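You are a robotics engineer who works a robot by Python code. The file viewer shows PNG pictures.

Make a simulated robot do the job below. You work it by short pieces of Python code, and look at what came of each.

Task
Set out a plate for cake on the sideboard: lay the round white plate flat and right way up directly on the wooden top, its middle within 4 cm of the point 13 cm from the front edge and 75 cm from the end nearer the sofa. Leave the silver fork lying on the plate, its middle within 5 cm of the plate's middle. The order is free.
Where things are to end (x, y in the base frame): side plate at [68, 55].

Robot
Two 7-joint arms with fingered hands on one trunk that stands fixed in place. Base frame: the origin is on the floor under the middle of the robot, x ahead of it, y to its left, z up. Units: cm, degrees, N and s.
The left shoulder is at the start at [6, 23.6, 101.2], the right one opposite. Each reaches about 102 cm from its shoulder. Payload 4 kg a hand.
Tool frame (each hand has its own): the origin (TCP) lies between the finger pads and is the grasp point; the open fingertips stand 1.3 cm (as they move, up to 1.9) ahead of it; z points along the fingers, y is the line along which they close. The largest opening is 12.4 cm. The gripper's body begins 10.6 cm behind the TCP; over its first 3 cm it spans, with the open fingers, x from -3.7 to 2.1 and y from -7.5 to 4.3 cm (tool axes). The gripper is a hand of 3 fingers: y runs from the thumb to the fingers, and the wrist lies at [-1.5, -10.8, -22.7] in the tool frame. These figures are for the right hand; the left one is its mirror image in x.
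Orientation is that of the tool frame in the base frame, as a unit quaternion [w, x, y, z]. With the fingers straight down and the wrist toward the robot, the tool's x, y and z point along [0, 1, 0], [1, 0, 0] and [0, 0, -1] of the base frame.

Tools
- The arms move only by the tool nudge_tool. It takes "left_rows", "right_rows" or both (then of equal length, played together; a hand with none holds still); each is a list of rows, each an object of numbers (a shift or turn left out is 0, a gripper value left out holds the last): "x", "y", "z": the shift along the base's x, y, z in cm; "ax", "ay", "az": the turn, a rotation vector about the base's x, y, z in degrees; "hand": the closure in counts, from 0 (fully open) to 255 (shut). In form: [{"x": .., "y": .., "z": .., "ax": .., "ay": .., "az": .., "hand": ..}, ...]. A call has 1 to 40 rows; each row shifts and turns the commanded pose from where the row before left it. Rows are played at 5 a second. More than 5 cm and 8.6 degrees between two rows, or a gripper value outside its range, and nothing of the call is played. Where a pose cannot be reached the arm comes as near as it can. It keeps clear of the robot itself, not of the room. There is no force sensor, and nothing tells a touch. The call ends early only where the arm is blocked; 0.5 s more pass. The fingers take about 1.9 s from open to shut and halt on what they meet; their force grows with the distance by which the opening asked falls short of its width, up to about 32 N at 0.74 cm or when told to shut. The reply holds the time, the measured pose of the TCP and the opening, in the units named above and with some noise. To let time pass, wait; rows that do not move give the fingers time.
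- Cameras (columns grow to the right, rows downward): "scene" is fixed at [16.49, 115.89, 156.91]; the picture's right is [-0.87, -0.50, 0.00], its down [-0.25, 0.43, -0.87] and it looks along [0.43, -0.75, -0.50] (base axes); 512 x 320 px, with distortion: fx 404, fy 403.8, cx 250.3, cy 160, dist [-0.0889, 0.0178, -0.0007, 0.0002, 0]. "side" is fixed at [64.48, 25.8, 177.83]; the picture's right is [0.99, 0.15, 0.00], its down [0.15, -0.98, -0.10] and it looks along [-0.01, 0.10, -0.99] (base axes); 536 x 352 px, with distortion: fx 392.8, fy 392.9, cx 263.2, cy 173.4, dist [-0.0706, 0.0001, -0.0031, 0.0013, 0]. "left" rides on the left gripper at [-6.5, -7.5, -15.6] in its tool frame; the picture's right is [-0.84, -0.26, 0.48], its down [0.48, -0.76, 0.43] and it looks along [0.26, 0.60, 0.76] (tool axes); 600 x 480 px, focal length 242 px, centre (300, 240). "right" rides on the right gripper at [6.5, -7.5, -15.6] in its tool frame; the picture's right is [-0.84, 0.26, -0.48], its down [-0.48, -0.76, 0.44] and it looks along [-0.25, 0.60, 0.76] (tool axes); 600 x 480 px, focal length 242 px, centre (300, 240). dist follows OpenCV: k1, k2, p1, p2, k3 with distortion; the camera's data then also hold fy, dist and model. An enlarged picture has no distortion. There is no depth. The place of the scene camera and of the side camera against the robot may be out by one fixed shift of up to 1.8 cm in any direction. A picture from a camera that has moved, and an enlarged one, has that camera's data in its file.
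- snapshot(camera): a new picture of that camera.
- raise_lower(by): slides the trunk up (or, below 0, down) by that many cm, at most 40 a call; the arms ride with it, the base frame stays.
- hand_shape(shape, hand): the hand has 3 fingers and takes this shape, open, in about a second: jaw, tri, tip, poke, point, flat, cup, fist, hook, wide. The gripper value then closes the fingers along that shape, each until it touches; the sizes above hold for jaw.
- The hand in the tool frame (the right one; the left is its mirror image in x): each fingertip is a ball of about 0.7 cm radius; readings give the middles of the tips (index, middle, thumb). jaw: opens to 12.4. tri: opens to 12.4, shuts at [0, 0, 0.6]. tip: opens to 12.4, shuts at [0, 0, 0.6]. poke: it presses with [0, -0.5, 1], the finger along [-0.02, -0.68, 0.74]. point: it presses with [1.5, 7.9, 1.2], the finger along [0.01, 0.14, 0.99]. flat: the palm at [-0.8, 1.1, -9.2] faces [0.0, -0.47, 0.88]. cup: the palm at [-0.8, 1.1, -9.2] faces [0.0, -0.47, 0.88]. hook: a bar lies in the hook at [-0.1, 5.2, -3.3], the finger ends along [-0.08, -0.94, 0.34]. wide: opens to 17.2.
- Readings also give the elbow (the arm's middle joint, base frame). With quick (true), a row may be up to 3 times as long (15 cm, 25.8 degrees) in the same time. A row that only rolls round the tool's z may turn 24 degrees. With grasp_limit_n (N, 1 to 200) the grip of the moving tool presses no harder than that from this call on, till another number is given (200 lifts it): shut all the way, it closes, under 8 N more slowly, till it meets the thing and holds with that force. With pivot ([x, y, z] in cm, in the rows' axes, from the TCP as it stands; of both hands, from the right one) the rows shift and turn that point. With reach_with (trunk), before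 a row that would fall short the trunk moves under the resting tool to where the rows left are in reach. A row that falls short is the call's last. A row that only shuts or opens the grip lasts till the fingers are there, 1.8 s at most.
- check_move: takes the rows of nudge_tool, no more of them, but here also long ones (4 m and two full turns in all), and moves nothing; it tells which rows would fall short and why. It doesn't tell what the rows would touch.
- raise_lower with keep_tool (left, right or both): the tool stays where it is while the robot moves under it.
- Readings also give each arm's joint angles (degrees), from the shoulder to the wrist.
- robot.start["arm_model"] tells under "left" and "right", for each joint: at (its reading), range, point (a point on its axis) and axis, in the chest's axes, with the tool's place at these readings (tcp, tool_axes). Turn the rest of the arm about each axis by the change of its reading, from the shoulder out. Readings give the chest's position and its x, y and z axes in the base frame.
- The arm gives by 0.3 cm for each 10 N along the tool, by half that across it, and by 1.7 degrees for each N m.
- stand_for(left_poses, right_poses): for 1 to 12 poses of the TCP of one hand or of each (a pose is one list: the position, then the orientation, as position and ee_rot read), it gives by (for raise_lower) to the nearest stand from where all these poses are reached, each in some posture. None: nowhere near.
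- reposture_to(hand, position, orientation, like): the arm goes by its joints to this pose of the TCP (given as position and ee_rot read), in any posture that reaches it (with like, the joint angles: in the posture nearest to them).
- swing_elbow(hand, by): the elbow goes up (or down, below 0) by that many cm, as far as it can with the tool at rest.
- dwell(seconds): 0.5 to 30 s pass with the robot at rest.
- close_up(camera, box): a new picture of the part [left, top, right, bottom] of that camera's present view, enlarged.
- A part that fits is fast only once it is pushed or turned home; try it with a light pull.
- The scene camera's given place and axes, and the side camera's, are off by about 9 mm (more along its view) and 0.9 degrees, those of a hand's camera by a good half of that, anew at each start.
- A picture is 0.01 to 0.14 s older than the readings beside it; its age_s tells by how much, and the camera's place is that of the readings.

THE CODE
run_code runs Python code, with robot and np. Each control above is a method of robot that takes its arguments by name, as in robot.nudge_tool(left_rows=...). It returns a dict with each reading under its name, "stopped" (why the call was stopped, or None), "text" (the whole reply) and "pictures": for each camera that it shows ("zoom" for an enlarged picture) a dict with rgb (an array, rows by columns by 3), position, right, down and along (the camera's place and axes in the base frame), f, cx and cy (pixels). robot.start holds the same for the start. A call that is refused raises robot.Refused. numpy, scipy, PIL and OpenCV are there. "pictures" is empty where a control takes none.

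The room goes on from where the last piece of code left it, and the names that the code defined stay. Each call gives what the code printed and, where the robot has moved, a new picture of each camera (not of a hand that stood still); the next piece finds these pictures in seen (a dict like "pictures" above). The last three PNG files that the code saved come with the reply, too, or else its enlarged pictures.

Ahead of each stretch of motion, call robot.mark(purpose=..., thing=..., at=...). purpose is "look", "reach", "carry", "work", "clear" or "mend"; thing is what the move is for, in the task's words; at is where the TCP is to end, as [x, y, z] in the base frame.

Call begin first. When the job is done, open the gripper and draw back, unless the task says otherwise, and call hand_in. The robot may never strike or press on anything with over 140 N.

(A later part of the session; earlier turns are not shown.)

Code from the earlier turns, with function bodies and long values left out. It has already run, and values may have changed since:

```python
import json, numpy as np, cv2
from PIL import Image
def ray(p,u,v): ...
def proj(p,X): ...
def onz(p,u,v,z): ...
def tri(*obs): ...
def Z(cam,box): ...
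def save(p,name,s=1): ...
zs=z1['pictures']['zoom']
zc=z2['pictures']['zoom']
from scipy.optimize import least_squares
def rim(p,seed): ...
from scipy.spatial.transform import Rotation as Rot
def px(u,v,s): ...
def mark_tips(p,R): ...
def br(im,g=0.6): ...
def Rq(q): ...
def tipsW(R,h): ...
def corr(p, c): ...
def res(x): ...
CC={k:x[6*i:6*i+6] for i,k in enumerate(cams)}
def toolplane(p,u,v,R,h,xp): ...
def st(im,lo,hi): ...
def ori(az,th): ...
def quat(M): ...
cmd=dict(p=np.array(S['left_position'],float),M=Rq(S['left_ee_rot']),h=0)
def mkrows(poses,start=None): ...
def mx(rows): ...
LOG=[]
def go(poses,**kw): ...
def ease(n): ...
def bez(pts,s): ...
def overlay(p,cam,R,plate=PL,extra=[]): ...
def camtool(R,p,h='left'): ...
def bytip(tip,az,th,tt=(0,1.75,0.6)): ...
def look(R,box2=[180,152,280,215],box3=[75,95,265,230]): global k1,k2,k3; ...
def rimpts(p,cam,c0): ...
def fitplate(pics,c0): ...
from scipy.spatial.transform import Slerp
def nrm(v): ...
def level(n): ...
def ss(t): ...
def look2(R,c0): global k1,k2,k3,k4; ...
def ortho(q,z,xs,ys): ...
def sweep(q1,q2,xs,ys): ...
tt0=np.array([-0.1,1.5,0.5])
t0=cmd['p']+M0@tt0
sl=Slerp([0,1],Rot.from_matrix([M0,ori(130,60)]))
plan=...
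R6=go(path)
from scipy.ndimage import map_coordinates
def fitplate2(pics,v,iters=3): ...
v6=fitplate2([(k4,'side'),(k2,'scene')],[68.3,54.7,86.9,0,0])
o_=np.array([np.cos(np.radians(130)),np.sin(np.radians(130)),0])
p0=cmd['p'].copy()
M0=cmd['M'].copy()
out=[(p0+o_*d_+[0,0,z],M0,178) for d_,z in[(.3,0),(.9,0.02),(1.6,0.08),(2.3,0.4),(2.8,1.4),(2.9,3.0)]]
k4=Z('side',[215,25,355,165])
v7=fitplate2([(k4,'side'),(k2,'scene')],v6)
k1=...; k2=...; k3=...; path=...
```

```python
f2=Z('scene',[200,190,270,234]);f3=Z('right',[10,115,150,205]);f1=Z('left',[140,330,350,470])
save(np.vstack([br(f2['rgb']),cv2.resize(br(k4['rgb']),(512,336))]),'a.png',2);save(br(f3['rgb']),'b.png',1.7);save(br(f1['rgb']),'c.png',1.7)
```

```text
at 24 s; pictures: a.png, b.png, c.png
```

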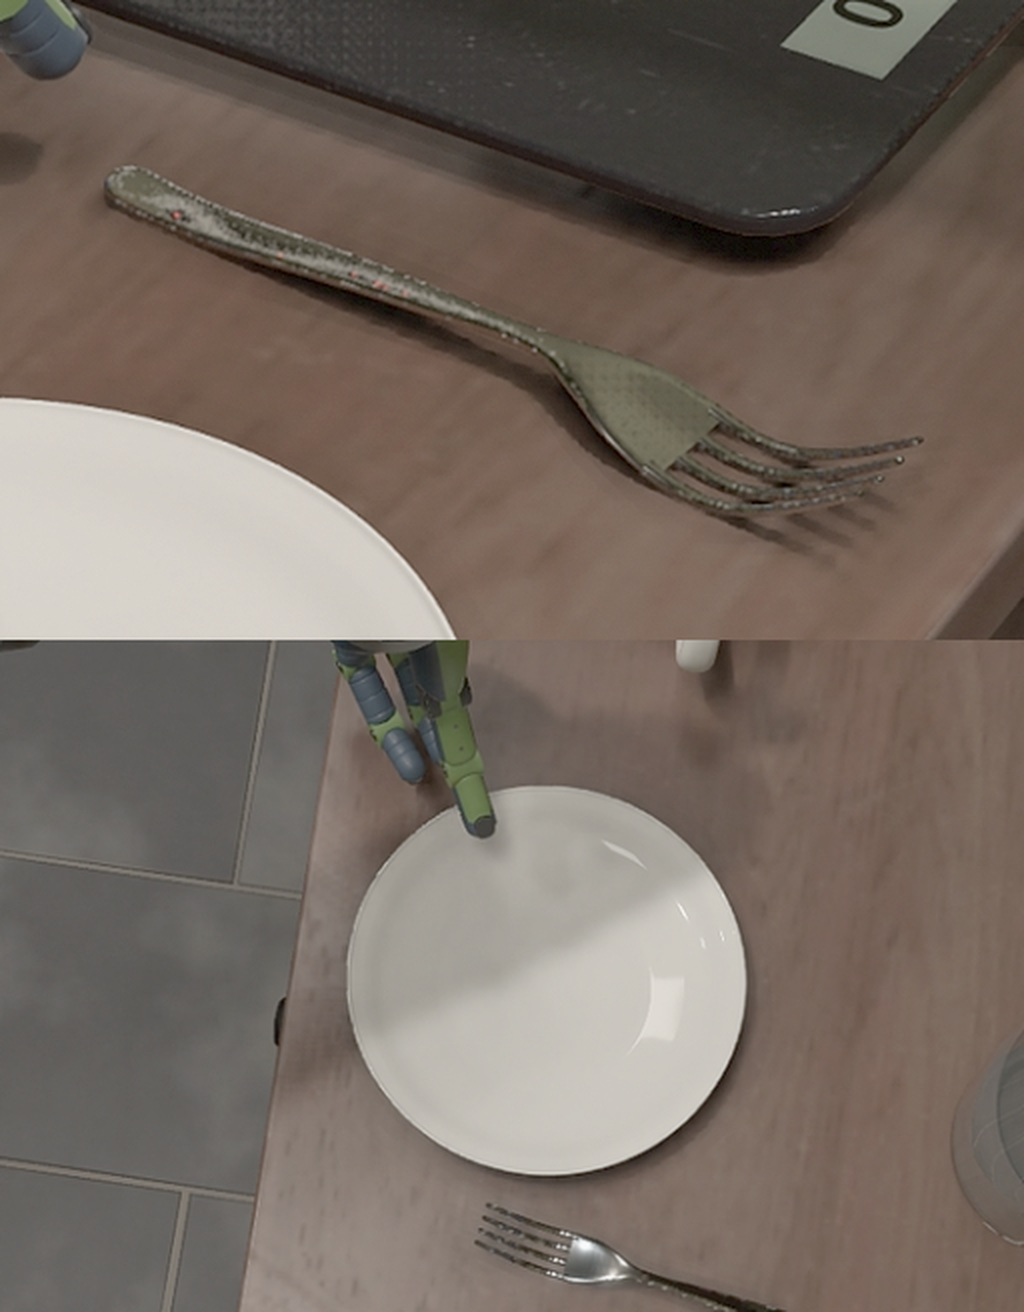

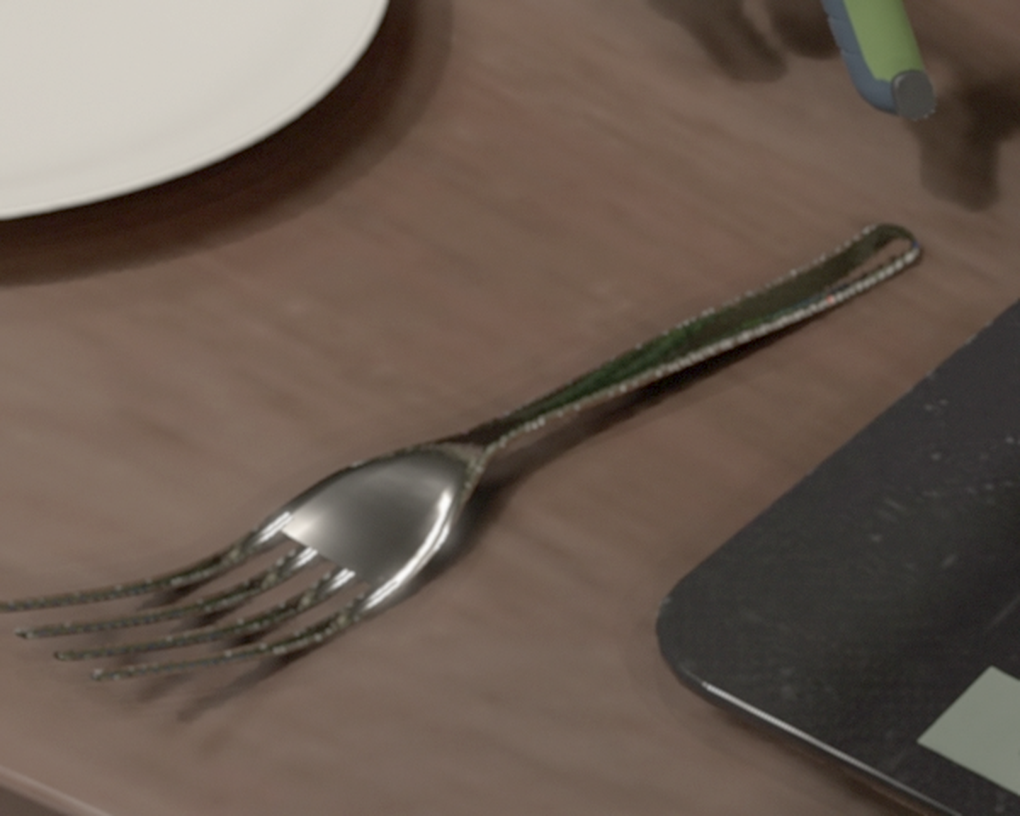

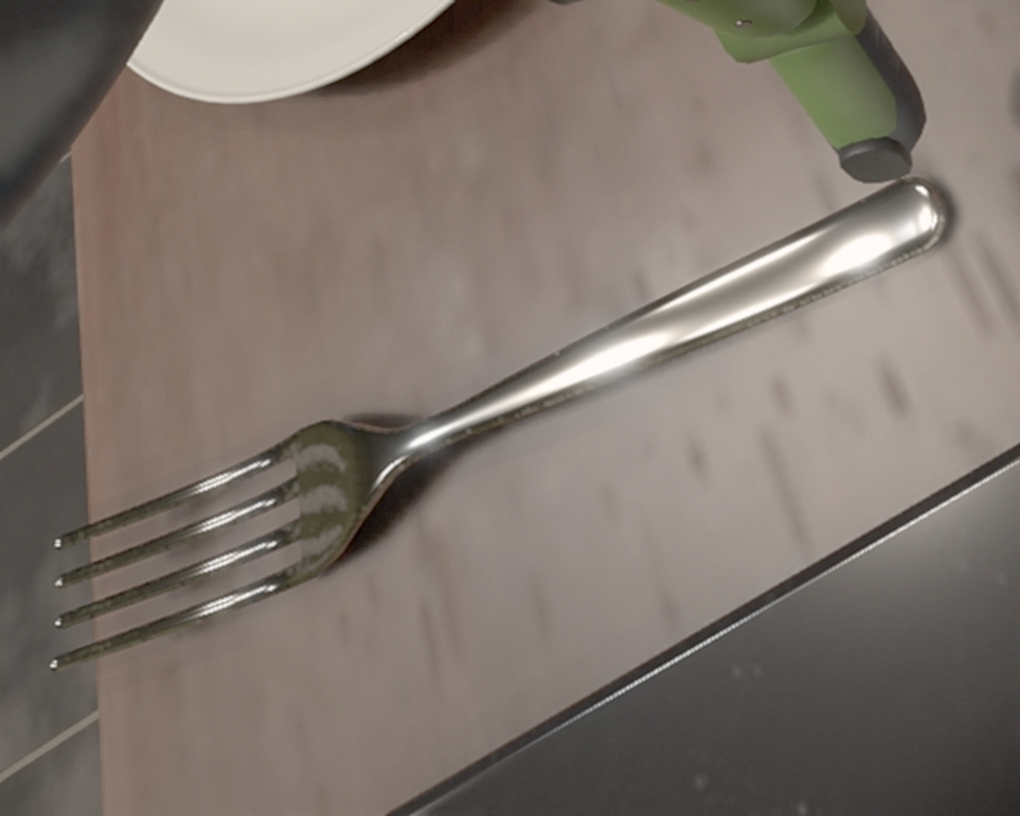

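```python
F2=corr(f2,CC['scene']);F3=corr(f3,CC['right']);F1=corr(f1,CC['left'])
FK2={'tine2':[(879,480),(22,634),(59,582)],'tine3':[(900,461),(59,657),(59,622)],'tine4':[(919,440),(97,678),(54,664)],'baseL':[(645,470),(278,520),(293,447)],'baseR':[(716,413),(372,601),(305,572)],'neck':[(528,337),(490,436),(432,433)],'end':[(110,180),(912,236),(940,200)]}
W={}
for n,o_ in FK2.items():
    X,e=tri(*[(p,*px(*uv,s)) for p,uv,s in zip((F2,F3),o_,(2,1.7))]);W[n]=X
    print(n,X,e,tri(*[(p,*px(*uv,s)) for p,uv,s in zip((F2,F3,F1),o_,(2,1.7,1.7))]))
dd=W['end']-(W['tine2']+W['tine3'])/2;print('dir',np.degrees(np.arctan2(dd[1],dd[0])),np.linalg.norm(dd))
for uvs in [[(545,402),(556,418)],[(600,367),(612,394)],[(655,338),(668,373)]]:
    print([onz(F3,*px(*uv,1.7),z) for uv,z in zip(uvs,(85.9,85.8))])
f3b=Z('right',[10,115,150,205]);print(np.abs(cv2.GaussianBlur(f3b['rgb'].astype(float),(0,0),2)-cv2.GaussianBlur(f3['rgb'].astype(float),(0,0),2)).max())
```

```text
tine2 [57.31 39.51 86.76] [0.05, 0.05] (array([57.18, 39.43, 86.99]), [0.23, 0.12, 0.24])
tine3 [57.21 38.85 86.79] [0.05, 0.05] (array([57.1 , 38.78, 86.99]), [0.21, 0.1, 0.21])
tine4 [57.15 38.18 86.84] [0.04, 0.04] (array([57.03, 38.13, 87.06]), [0.2, 0.11, 0.21])
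baseL [62.19 39.8  85.14] [0.02, 0.02] (array([61.98, 39.67, 85.42]), [0.33, 0.08, 0.34])
baseR [61.71 37.65 85.12] [0.17, 0.17] (array([61.58, 37.55, 85.3 ]), [0.3, 0.13, 0.22])
neck [65.67 38.33 85.95] [0.08, 0.08] (array([65.62, 38.24, 85.99]), [0.15, 0.07, 0.14])
end [76.73 37.06 84.93] [0.04, 0.04] (array([76.43, 37.04, 85.17]), [0.26, 0.19, 0.28])
dir -6.208959032989914 19.67118926745262
[array([66.94, 38.25, 85.9 ]), array([66.78, 37.93, 85.8 ])]
[array([68.37, 38.18, 85.9 ]), array([67.97, 37.66, 85.8 ])]
[array([69.72, 38.01, 85.9 ]), array([69.14, 37.33, 85.8 ])]
4.95060012952743
at 24 s; pictures: 080_zoom.png
```

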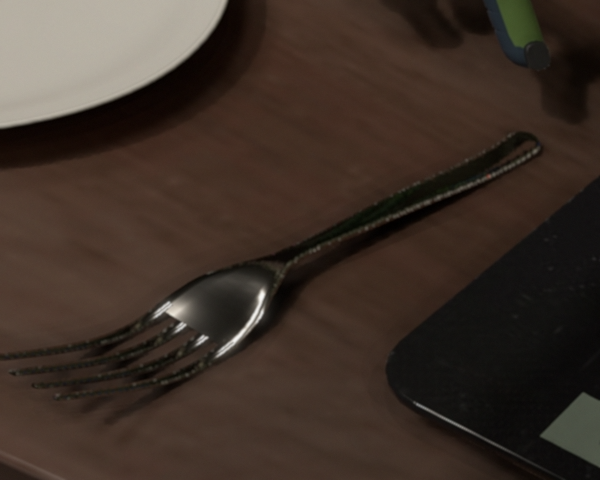

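```python
p1=cmd['p'].copy();G=np.array([68.0,38.2,86.47])
path=[(bez([p1,[69.5,38.4,90],[68,38.2,89.8],G],s),ori(81.4+2.4*s,87-1*s),186+14*min(1,s*1.5)) for s in ease(10)]
robot.mark(purpose='reach',thing='silver fork',at=[68.0,38.2,86.5])
R9=go(path)
ex2=list(W.values())
def look3(R):
    global k1,k2,k3
    k2=Z('scene',[195,180,275,232]);k3=Z('right',[10,105,150,205]);k1=Z('left',[150,220,430,420])
    save(br(k1['rgb'],.7),'a.png',1.5);save(overlay(k2,'scene',R,None,ex2),'b.png',2);save(overlay(k3,'right',R,None,ex2),'c.png',1.7);print(tipsW(R,'left'))
look3(R9)
```

```text
stopped None t 26.9 pos [67.72, 37.88, 86.58] cmd [68.   38.2  86.47] roterr [-0.02  0.01 -0.11] open 2.67 tips [[-0.73, 2.04, 0.49], [0.86, 2.16, 0.52], [0.16, -2.1, 0.81]] q [-8.1, 37.7, -14.4, 89.9, -53.6, 59.1, 111.6] elbow [33.14, 30.63, 129.46]
[[68.67 39.79 85.95]
 [67.1  40.08 85.91]
 [67.32 35.76 85.92]]
at 27 s; pictures: scene, left, side, a.png, b.png, c.png
```

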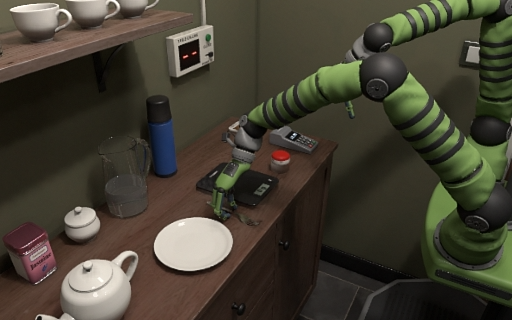

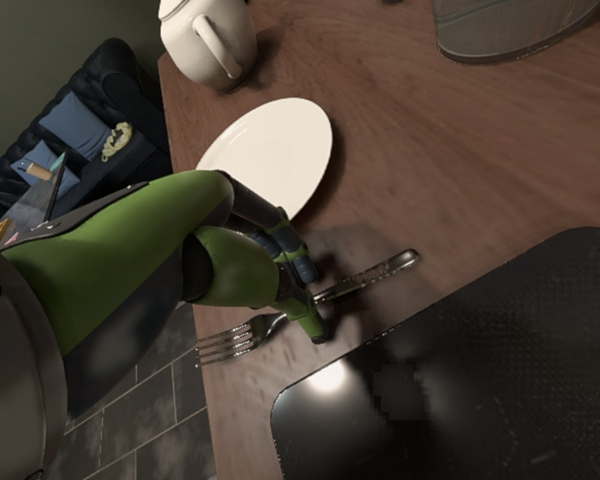

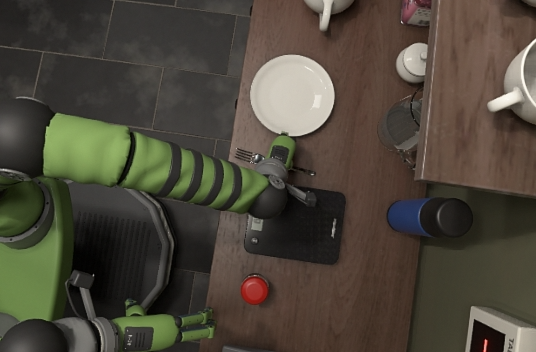

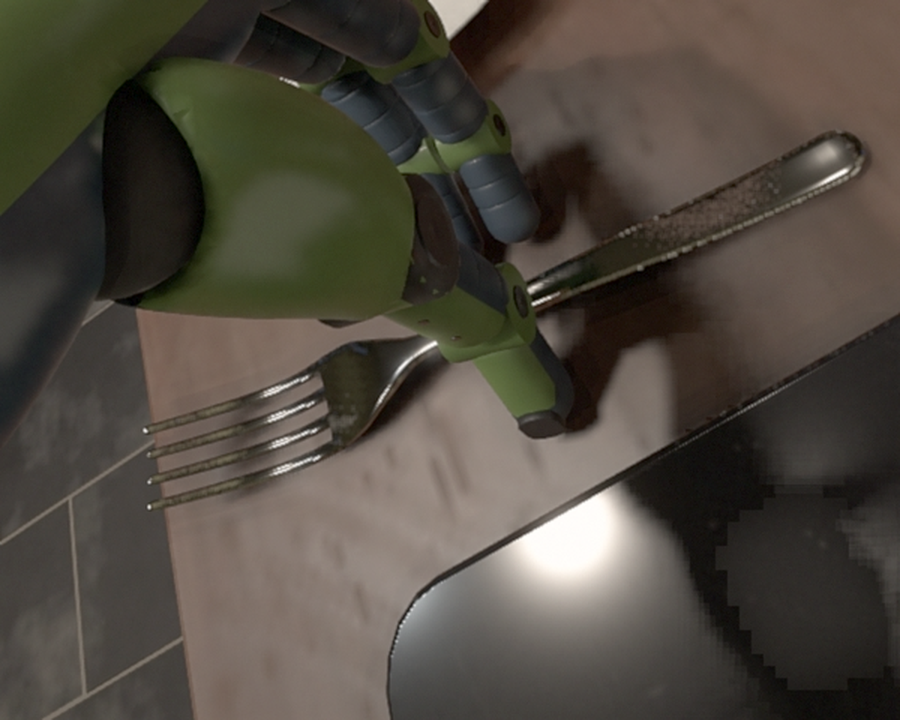

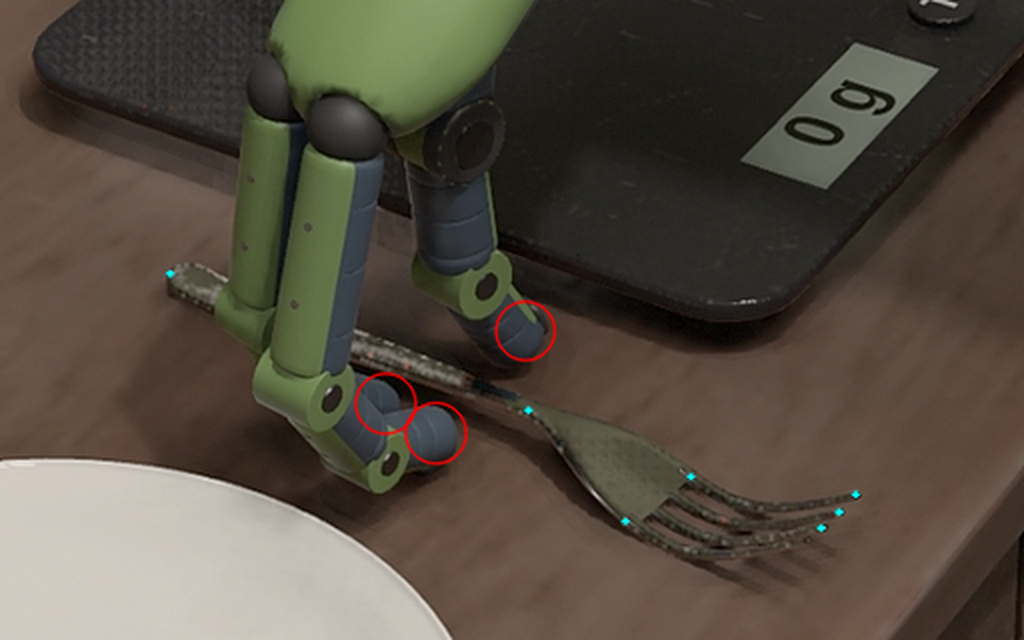

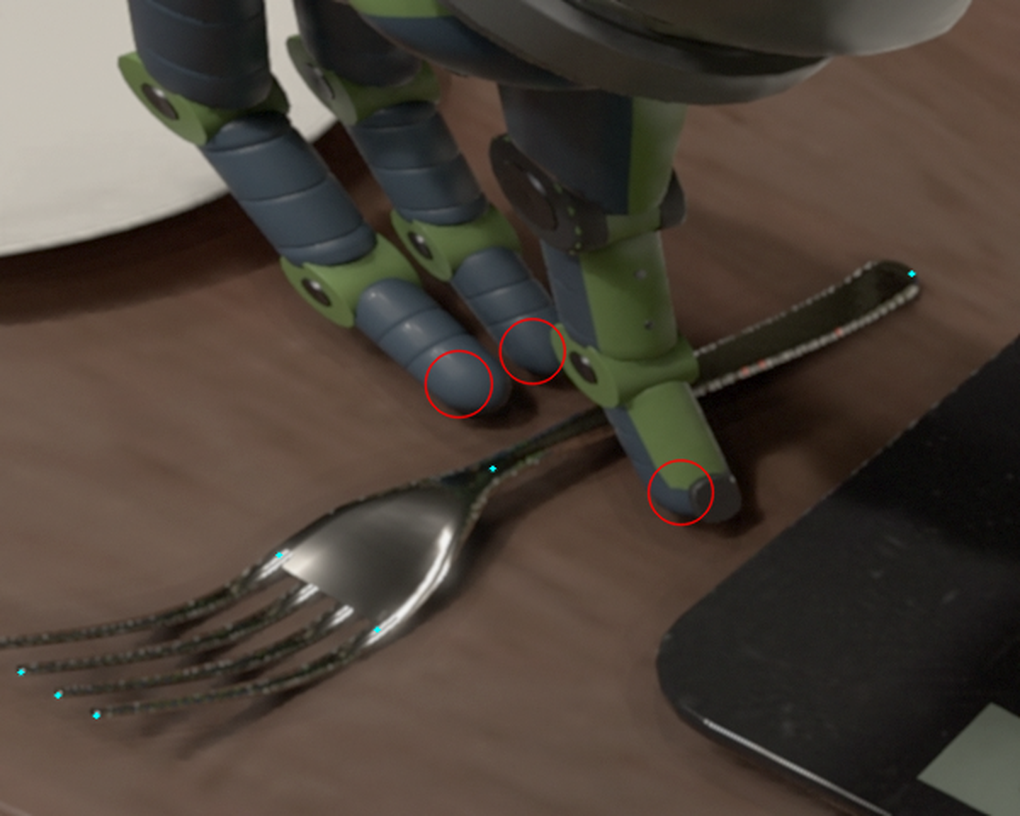

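```python
K2=corr(k2,CC['scene']);K3=corr(k3,CC['right'])
for n,o_ in {'mtip':[(431,433),(471,380)],'ttip':[(522,332),(693,484)]}.items():
    print(n,tri(*[(p,*px(*uv,s)) for p,uv,s in zip((K2,K3),o_,(2,1.7))]))
robot.mark(purpose='reach',thing='silver fork',at=[68.0,38.2,86.5])
R10=go([(cmd['p'].copy(),cmd['M'],255)],grasp_limit_n=12)
look3(R10)
if 0.25<R10['left_opening']<1.2:
    p1=cmd['p'].copy()
    robot.mark(purpose='carry',thing='silver fork',at=[70.4,54.8,88.0])
    R11=go([(p1+[0,0.4*s*s,3.2*s],cmd['M'],255) for s in ease(5)])
    look3(R11)
```

```text
mtip (array([67.31, 40.04, 85.84]), [0.06, 0.06])
ttip (array([67.54, 35.72, 85.87]), [0.12, 0.12])
stopped None t 28.8 pos [67.87, 37.77, 86.8] cmd [68.   38.2  86.47] roterr [-0.02  0.01 -0.11] open 0.37 tips [[-0.77, 0.5, 0.34], [0.86, 0.73, 0.53], [0.04, -0.98, 0.69]] q [-8.1, 37.6, -14.4, 89.8, -53.5, 59.3, 111.5] elbow [33.14, 30.63, 129.46]
[[68.69 38.16 86.43]
 [67.09 38.55 86.22]
 [67.72 36.75 86.18]]
stopped None t 30.5 pos [67.77, 38.25, 89.73] cmd [68.   38.6  89.67] roterr [-0.02  0.01 -0.11] open 0.0 tips [[-0.82, 0.39, 0.32], [0.98, 0.4, 0.53], [0.06, -0.39, 0.67]] q [-8.6, 35.3, -14.2, 88.6, -52.5, 61.8, 108.7] elbow [32.04, 31.28, 130.51]
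[[68.63 38.52 89.38]
 [66.84 38.72 89.17]
 [67.66 37.82 89.09]]
at 31 s; pictures: scene, left, side, a.png, b.png, c.png
```

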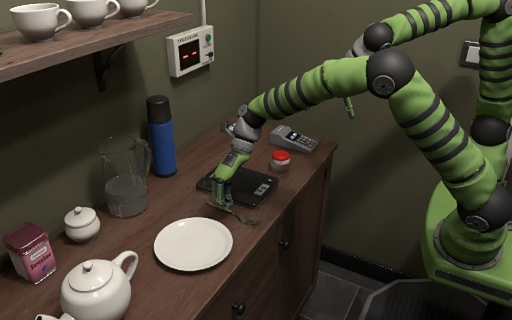

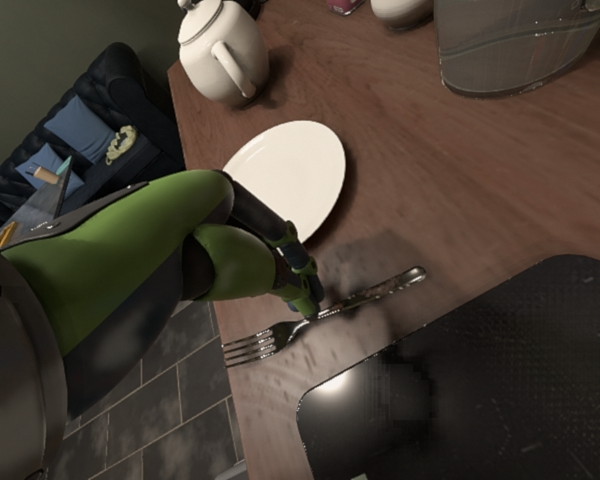

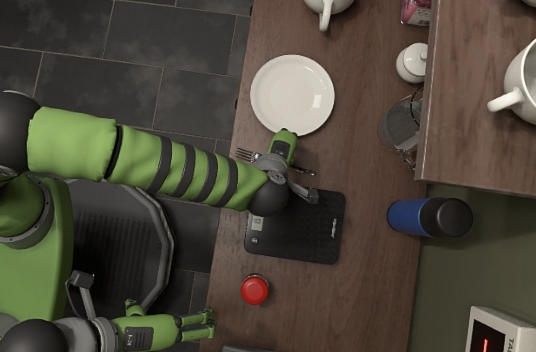

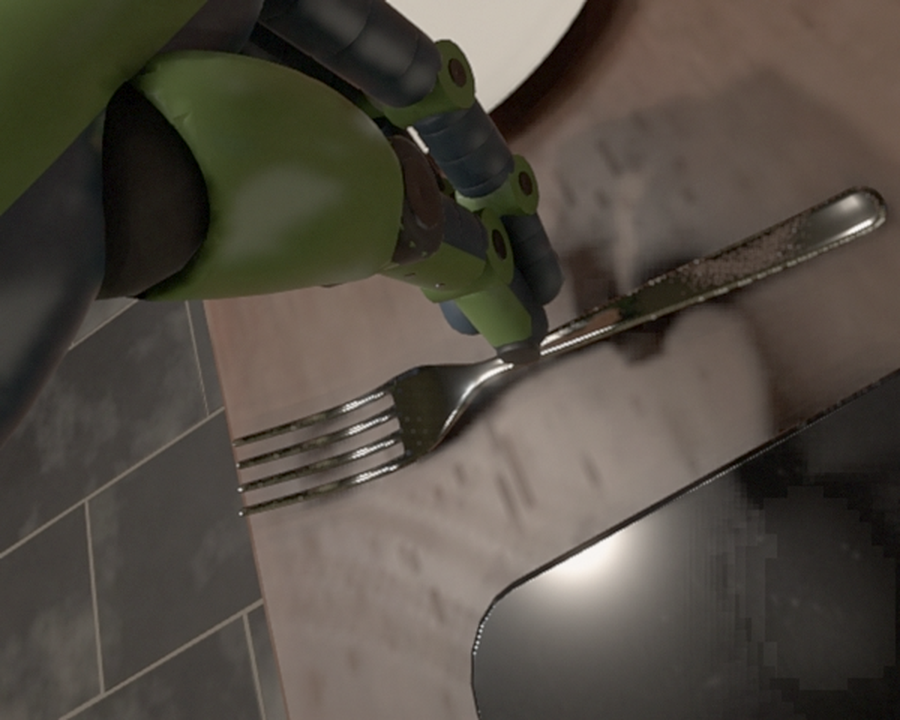

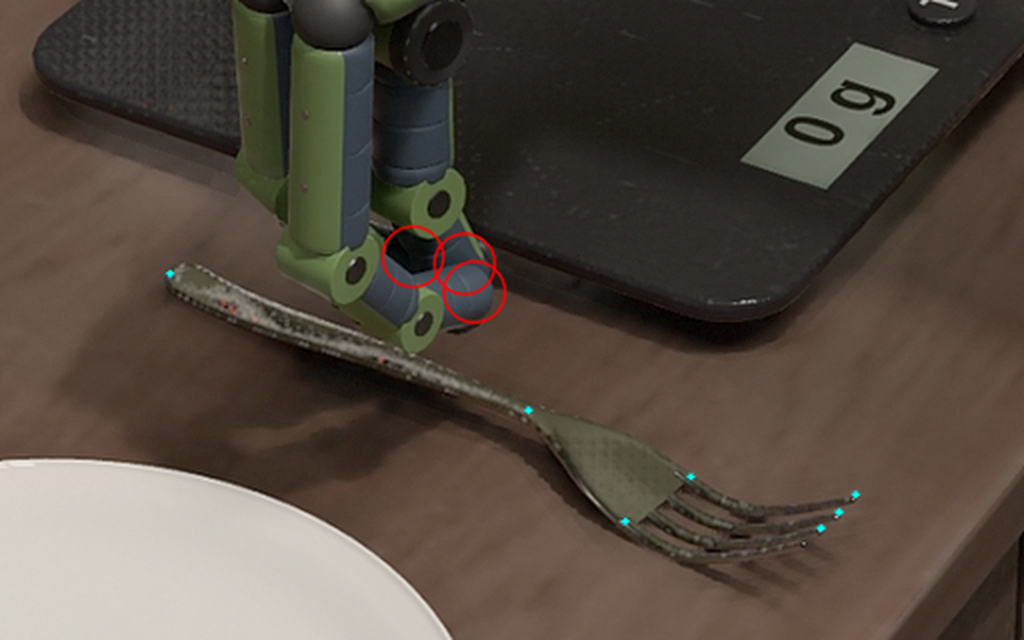

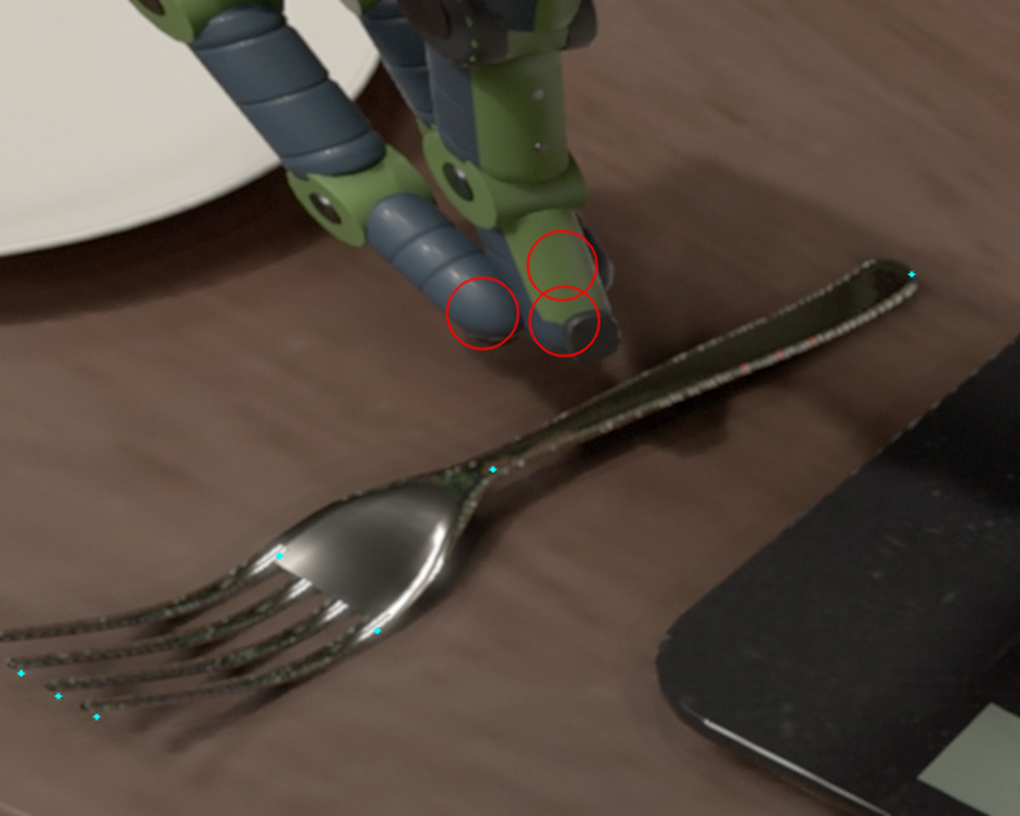

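```python
import glob
fs=sorted(glob.glob('*_zoom.png'));print(fs[-7:])
im=[np.array(Image.open(f).convert('RGB')) for f in fs[-6:-3]]
save(br(im[0][110:290,130:330],.55),'a.png',5);save(br(im[1][140:330,220:440],.55),'b.png',4.5)
f2=Z('scene',[203,198,263,228]);f3=Z('right',[20,130,140,200]);f1=Z('left',[215,255,435,385]);f4=Z('side',[228,140,324,185])
save(np.vstack([br(cv2.resize(p['rgb'],(1000,int(1000*p['rgb'].shape[0]/p['rgb'].shape[1])),interpolation=cv2.INTER_CUBIC)) for p in (f2,f4)]),'c.png')
```

```text
[]
Traceback (most recent call last):
  File "code28", line 5, in <module>
    save(br(im[0][110:290,130:330],.55),'a.png',5);save(br(im[1][140:330,220:440],.55),'b.png',4.5)
            ~~^^^
IndexError: list index out of range
at 31 s; pictures: none, as the robot has not moved
```

```python
print(list(R10['pictures']))
f2=Z('scene',[203,198,263,228]);f3=Z('right',[20,130,140,200]);f1=Z('left',[215,255,435,385]);f4=Z('side',[228,140,324,185])
save(br(f2['rgb']),'a.png',2.4);save(br(f3['rgb']),'b.png',2);save(br(f1['rgb']),'c.png',2)
```

```text
[]
at 31 s; pictures: a.png, b.png, c.png
```

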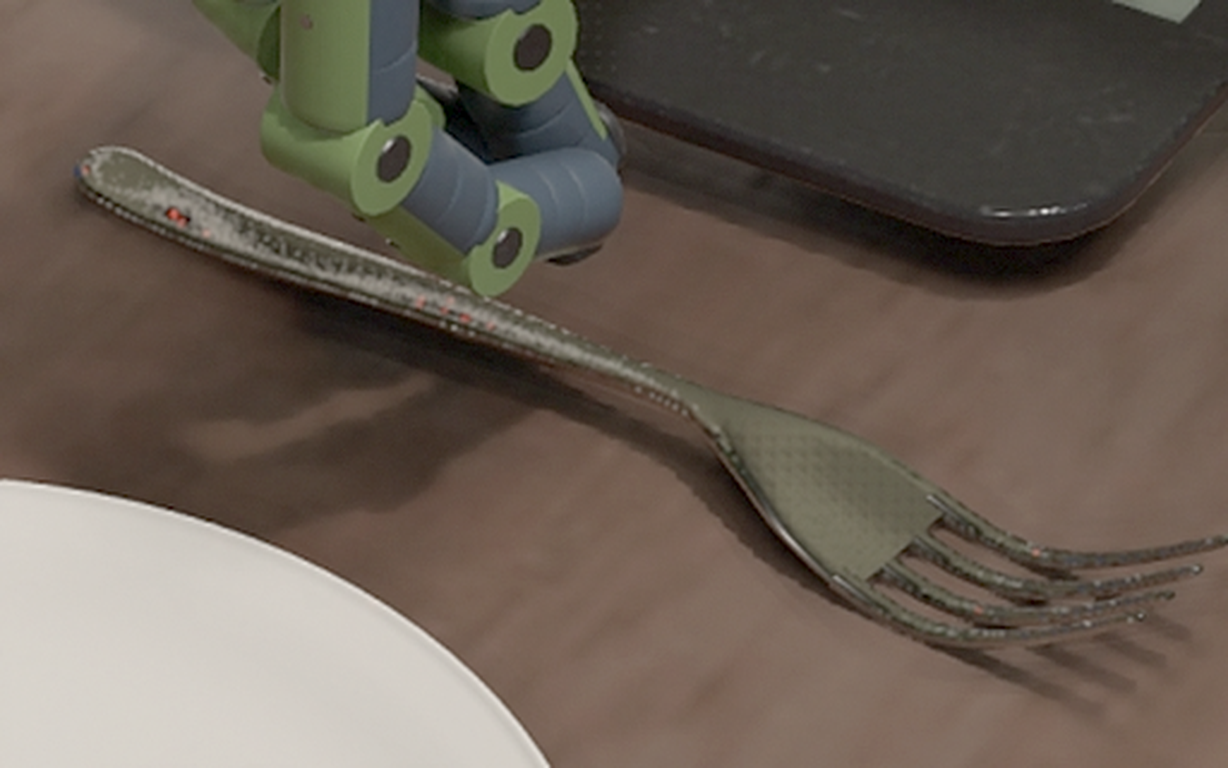

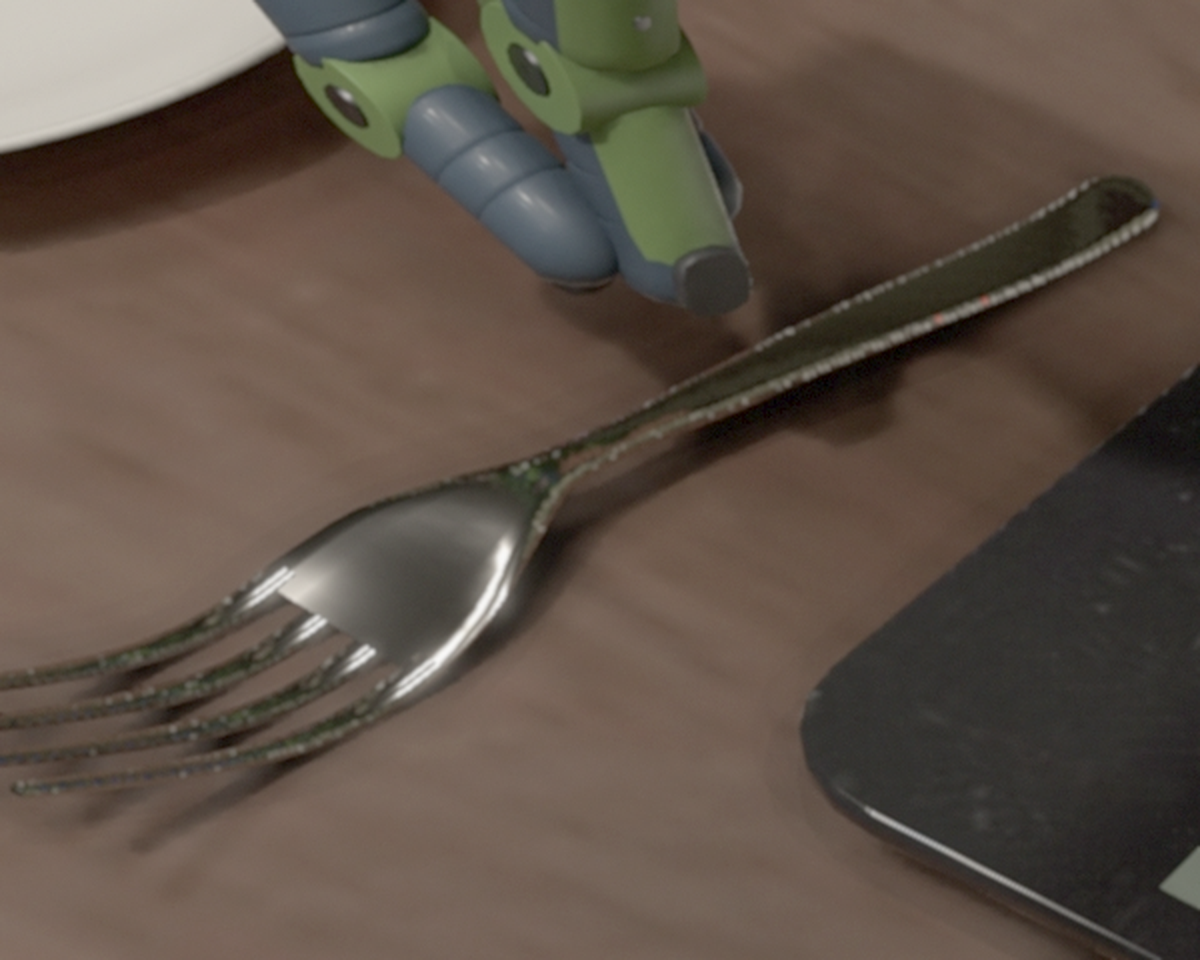

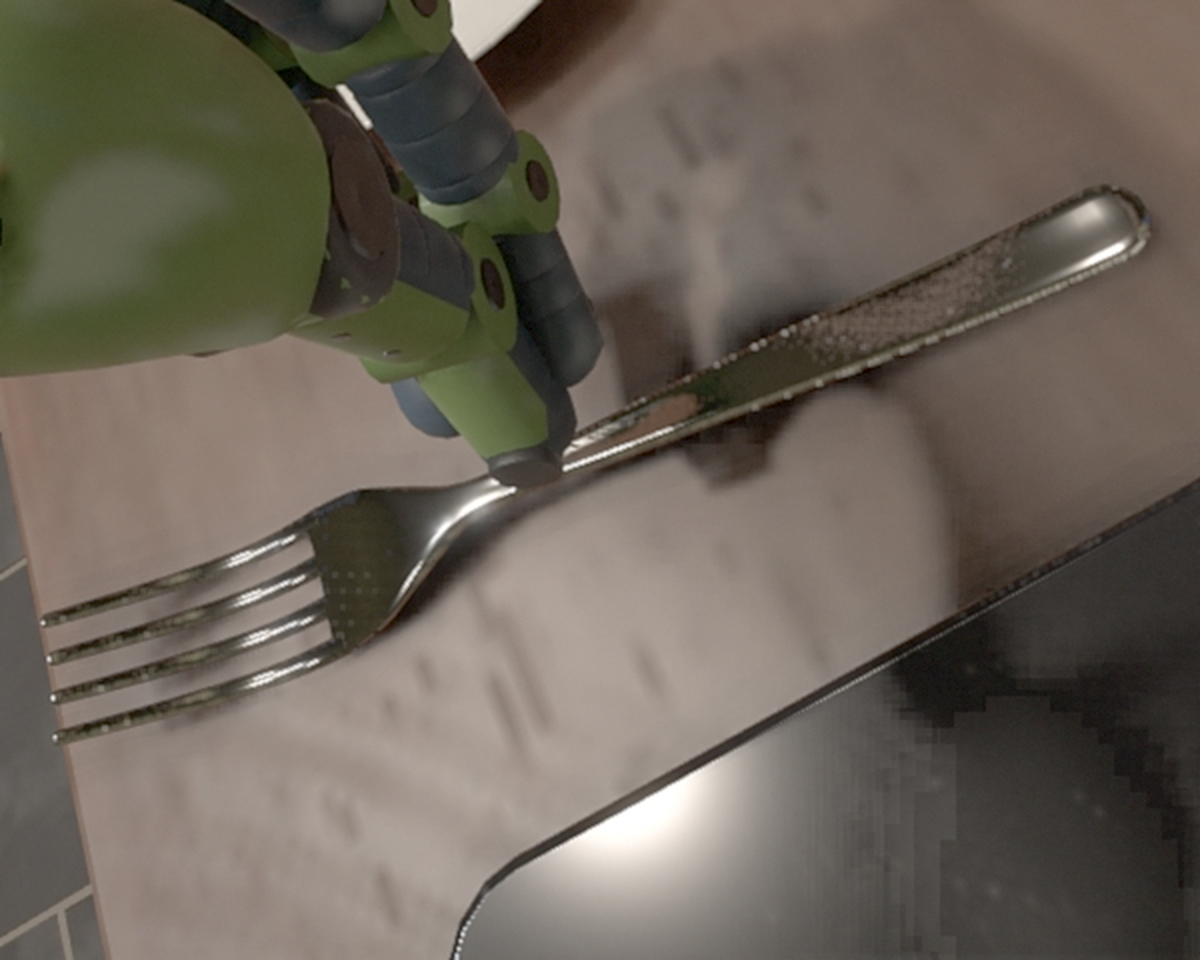

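```python
F2=corr(f2,CC['scene']);F3=corr(f3,CC['right'])
cs=np.array([(90,175),(200,222),(300,268),(450,313),(560,350),(660,387),(705,407)],float)
cr=np.array([(1140,198),(1050,246),(900,307),(760,373),(680,408),(600,446),(550,472)],float)
from scipy.interpolate import interp1d
fi=interp1d(cs[:,0],cs[:,1],fill_value='extrapolate')
for uv in cr:
    best=min(((sum(r[1]),r[0]) for u in np.arange(80,740,2.) for r in [tri((F2,*px(u,float(fi(u)),2.4)),(F3,*px(*uv,2)))]),key=lambda t:t[0]);print(best)
for n,o_ in {'mtip':[(577,195),(568,232)],'mDIP':[(508,246),(344,106)],'tIP':[(532,46),(530,70)],'mnail':[(572,258),(582,288)],'tnail':[(612,130),(713,281)]}.items():
    X,e=tri((F2,*px(*o_[0],2.4)),(F3,*px(*o_[1],2)));print(n,X,e,cmd['M'].T@(X-cmd['p']))
sweep(F2,F3,np.arange(66,70,.05),np.arange(40,42,.05))
for R in LOG: print(np.array(R['left_position']),R['left_opening'])
```

```text
(0.02, array([76.62, 37.19, 84.87]))
(0.02, array([74.56, 37.4 , 84.95]))
(0.0, array([71.61, 37.85, 85.26]))
(0.0, array([68.89, 38.07, 85.61]))
(0.0, array([67.5 , 38.22, 85.79]))
(0.0, array([66.16, 38.36, 85.92]))
(0.02, array([65.35, 38.45, 85.95]))
mtip [67.05 38.83 89.2 ] [0.07, 0.07] [0.97 0.16 0.46]
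mDIP [66.61 41.19 90.02] [0.03, 0.03] [ 1.66  2.4  -0.52]
tIP [67.5  39.11 91.68] [0.02, 0.02] [ 0.55  0.31 -2.04]
mnail [67.09 38.88 88.1 ] [0.02, 0.02] [0.94 0.28 1.55]
tnail [67.52 37.22 89.14] [0.1, 0.1] [ 0.33 -1.38  0.63]
85.4 0.4 [ 0.08  0.01  0.03  0.14  0.16  0.2   0.28  0.3   0.29  0.28  0.26  0.25
  0.27  0.3   0.31  0.3   0.33  0.39  0.4   0.31  0.1  -0.14 -0.36 -0.46]
[74.96 37.39 91.28] 2.38
[74.83 33.28 89.11] 2.38
[74.96 32.69 89.08] 0.57
[75.01 32.84 90.99] 0.4
[62.71 61.86 89.2 ] 0.36
[63.8  60.48 87.71] 4.21
[62.22 62.6  90.62] 3.95
[77.52 40.28 89.51] 3.38
[67.72 37.88 86.58] 2.67
[67.87 37.77 86.8 ] 0.37
[67.77 38.25 89.73] 0.0
at 31 s; pictures: none, as the robot has not moved
```

```python
def orif(az,th,lean):
    o=np.array([np.cos(np.radians(az)),np.sin(np.radians(az)),0])
    return Rot.from_rotvec(o*np.radians(lean)).as_matrix()@ori(az,th)
Mg=orif(83.6,87,7);print(Mg@np.array([[-0.8,1,0.41],[0.9,1,0.53],[0,-1,0.69]]).T)
p1=cmd['p'].copy();G=np.array([67.25,38.57,86.13]);sl=Slerp([0,1],Rot.from_matrix([cmd['M'],Mg]))
path=[(bez([p1,[67.25,38.57,88.6],G],s),sl(min(1,s*1.4)).as_matrix(),210) for s in ease(8)]
robot.mark(purpose='mend',thing='silver fork',at=[67.3,38.6,86.1])
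R12=go(path)
def look4():
    global f1,f2,f3
    f2=Z('scene',[203,198,263,228]);f3=Z('right',[20,130,140,200]);f1=Z('left',[190,235,420,385])
    save(br(f2['rgb']),'a.png',2.4);save(br(f3['rgb']),'b.png',2);save(br(f1['rgb']),'c.png',1.7)
look4();print(tipsW(R12,'left'))
```

```text
[[ 0.84 -0.85 -0.19]
 [ 0.89  1.07 -1.02]
 [-0.56 -0.47 -0.63]]
stopped None t 32.4 pos [67.03, 38.39, 86.51] cmd [67.25 38.57 86.13] roterr [-0.14  0.08  0.13] open 2.11 tips [[-0.79, 1.76, 0.57], [0.93, 1.82, 0.52], [-0.04, -1.91, 0.82]] q [-7.8, 40.7, -14.4, 85.0, -51.1, 66.1, 105.3] elbow [34.74, 30.23, 128.21]
[[67.92 40.03 85.75]
 [66.23 40.28 86.01]
 [66.77 36.45 85.8 ]]
at 32 s; pictures: scene, left, side, a.png, b.png, c.png
```

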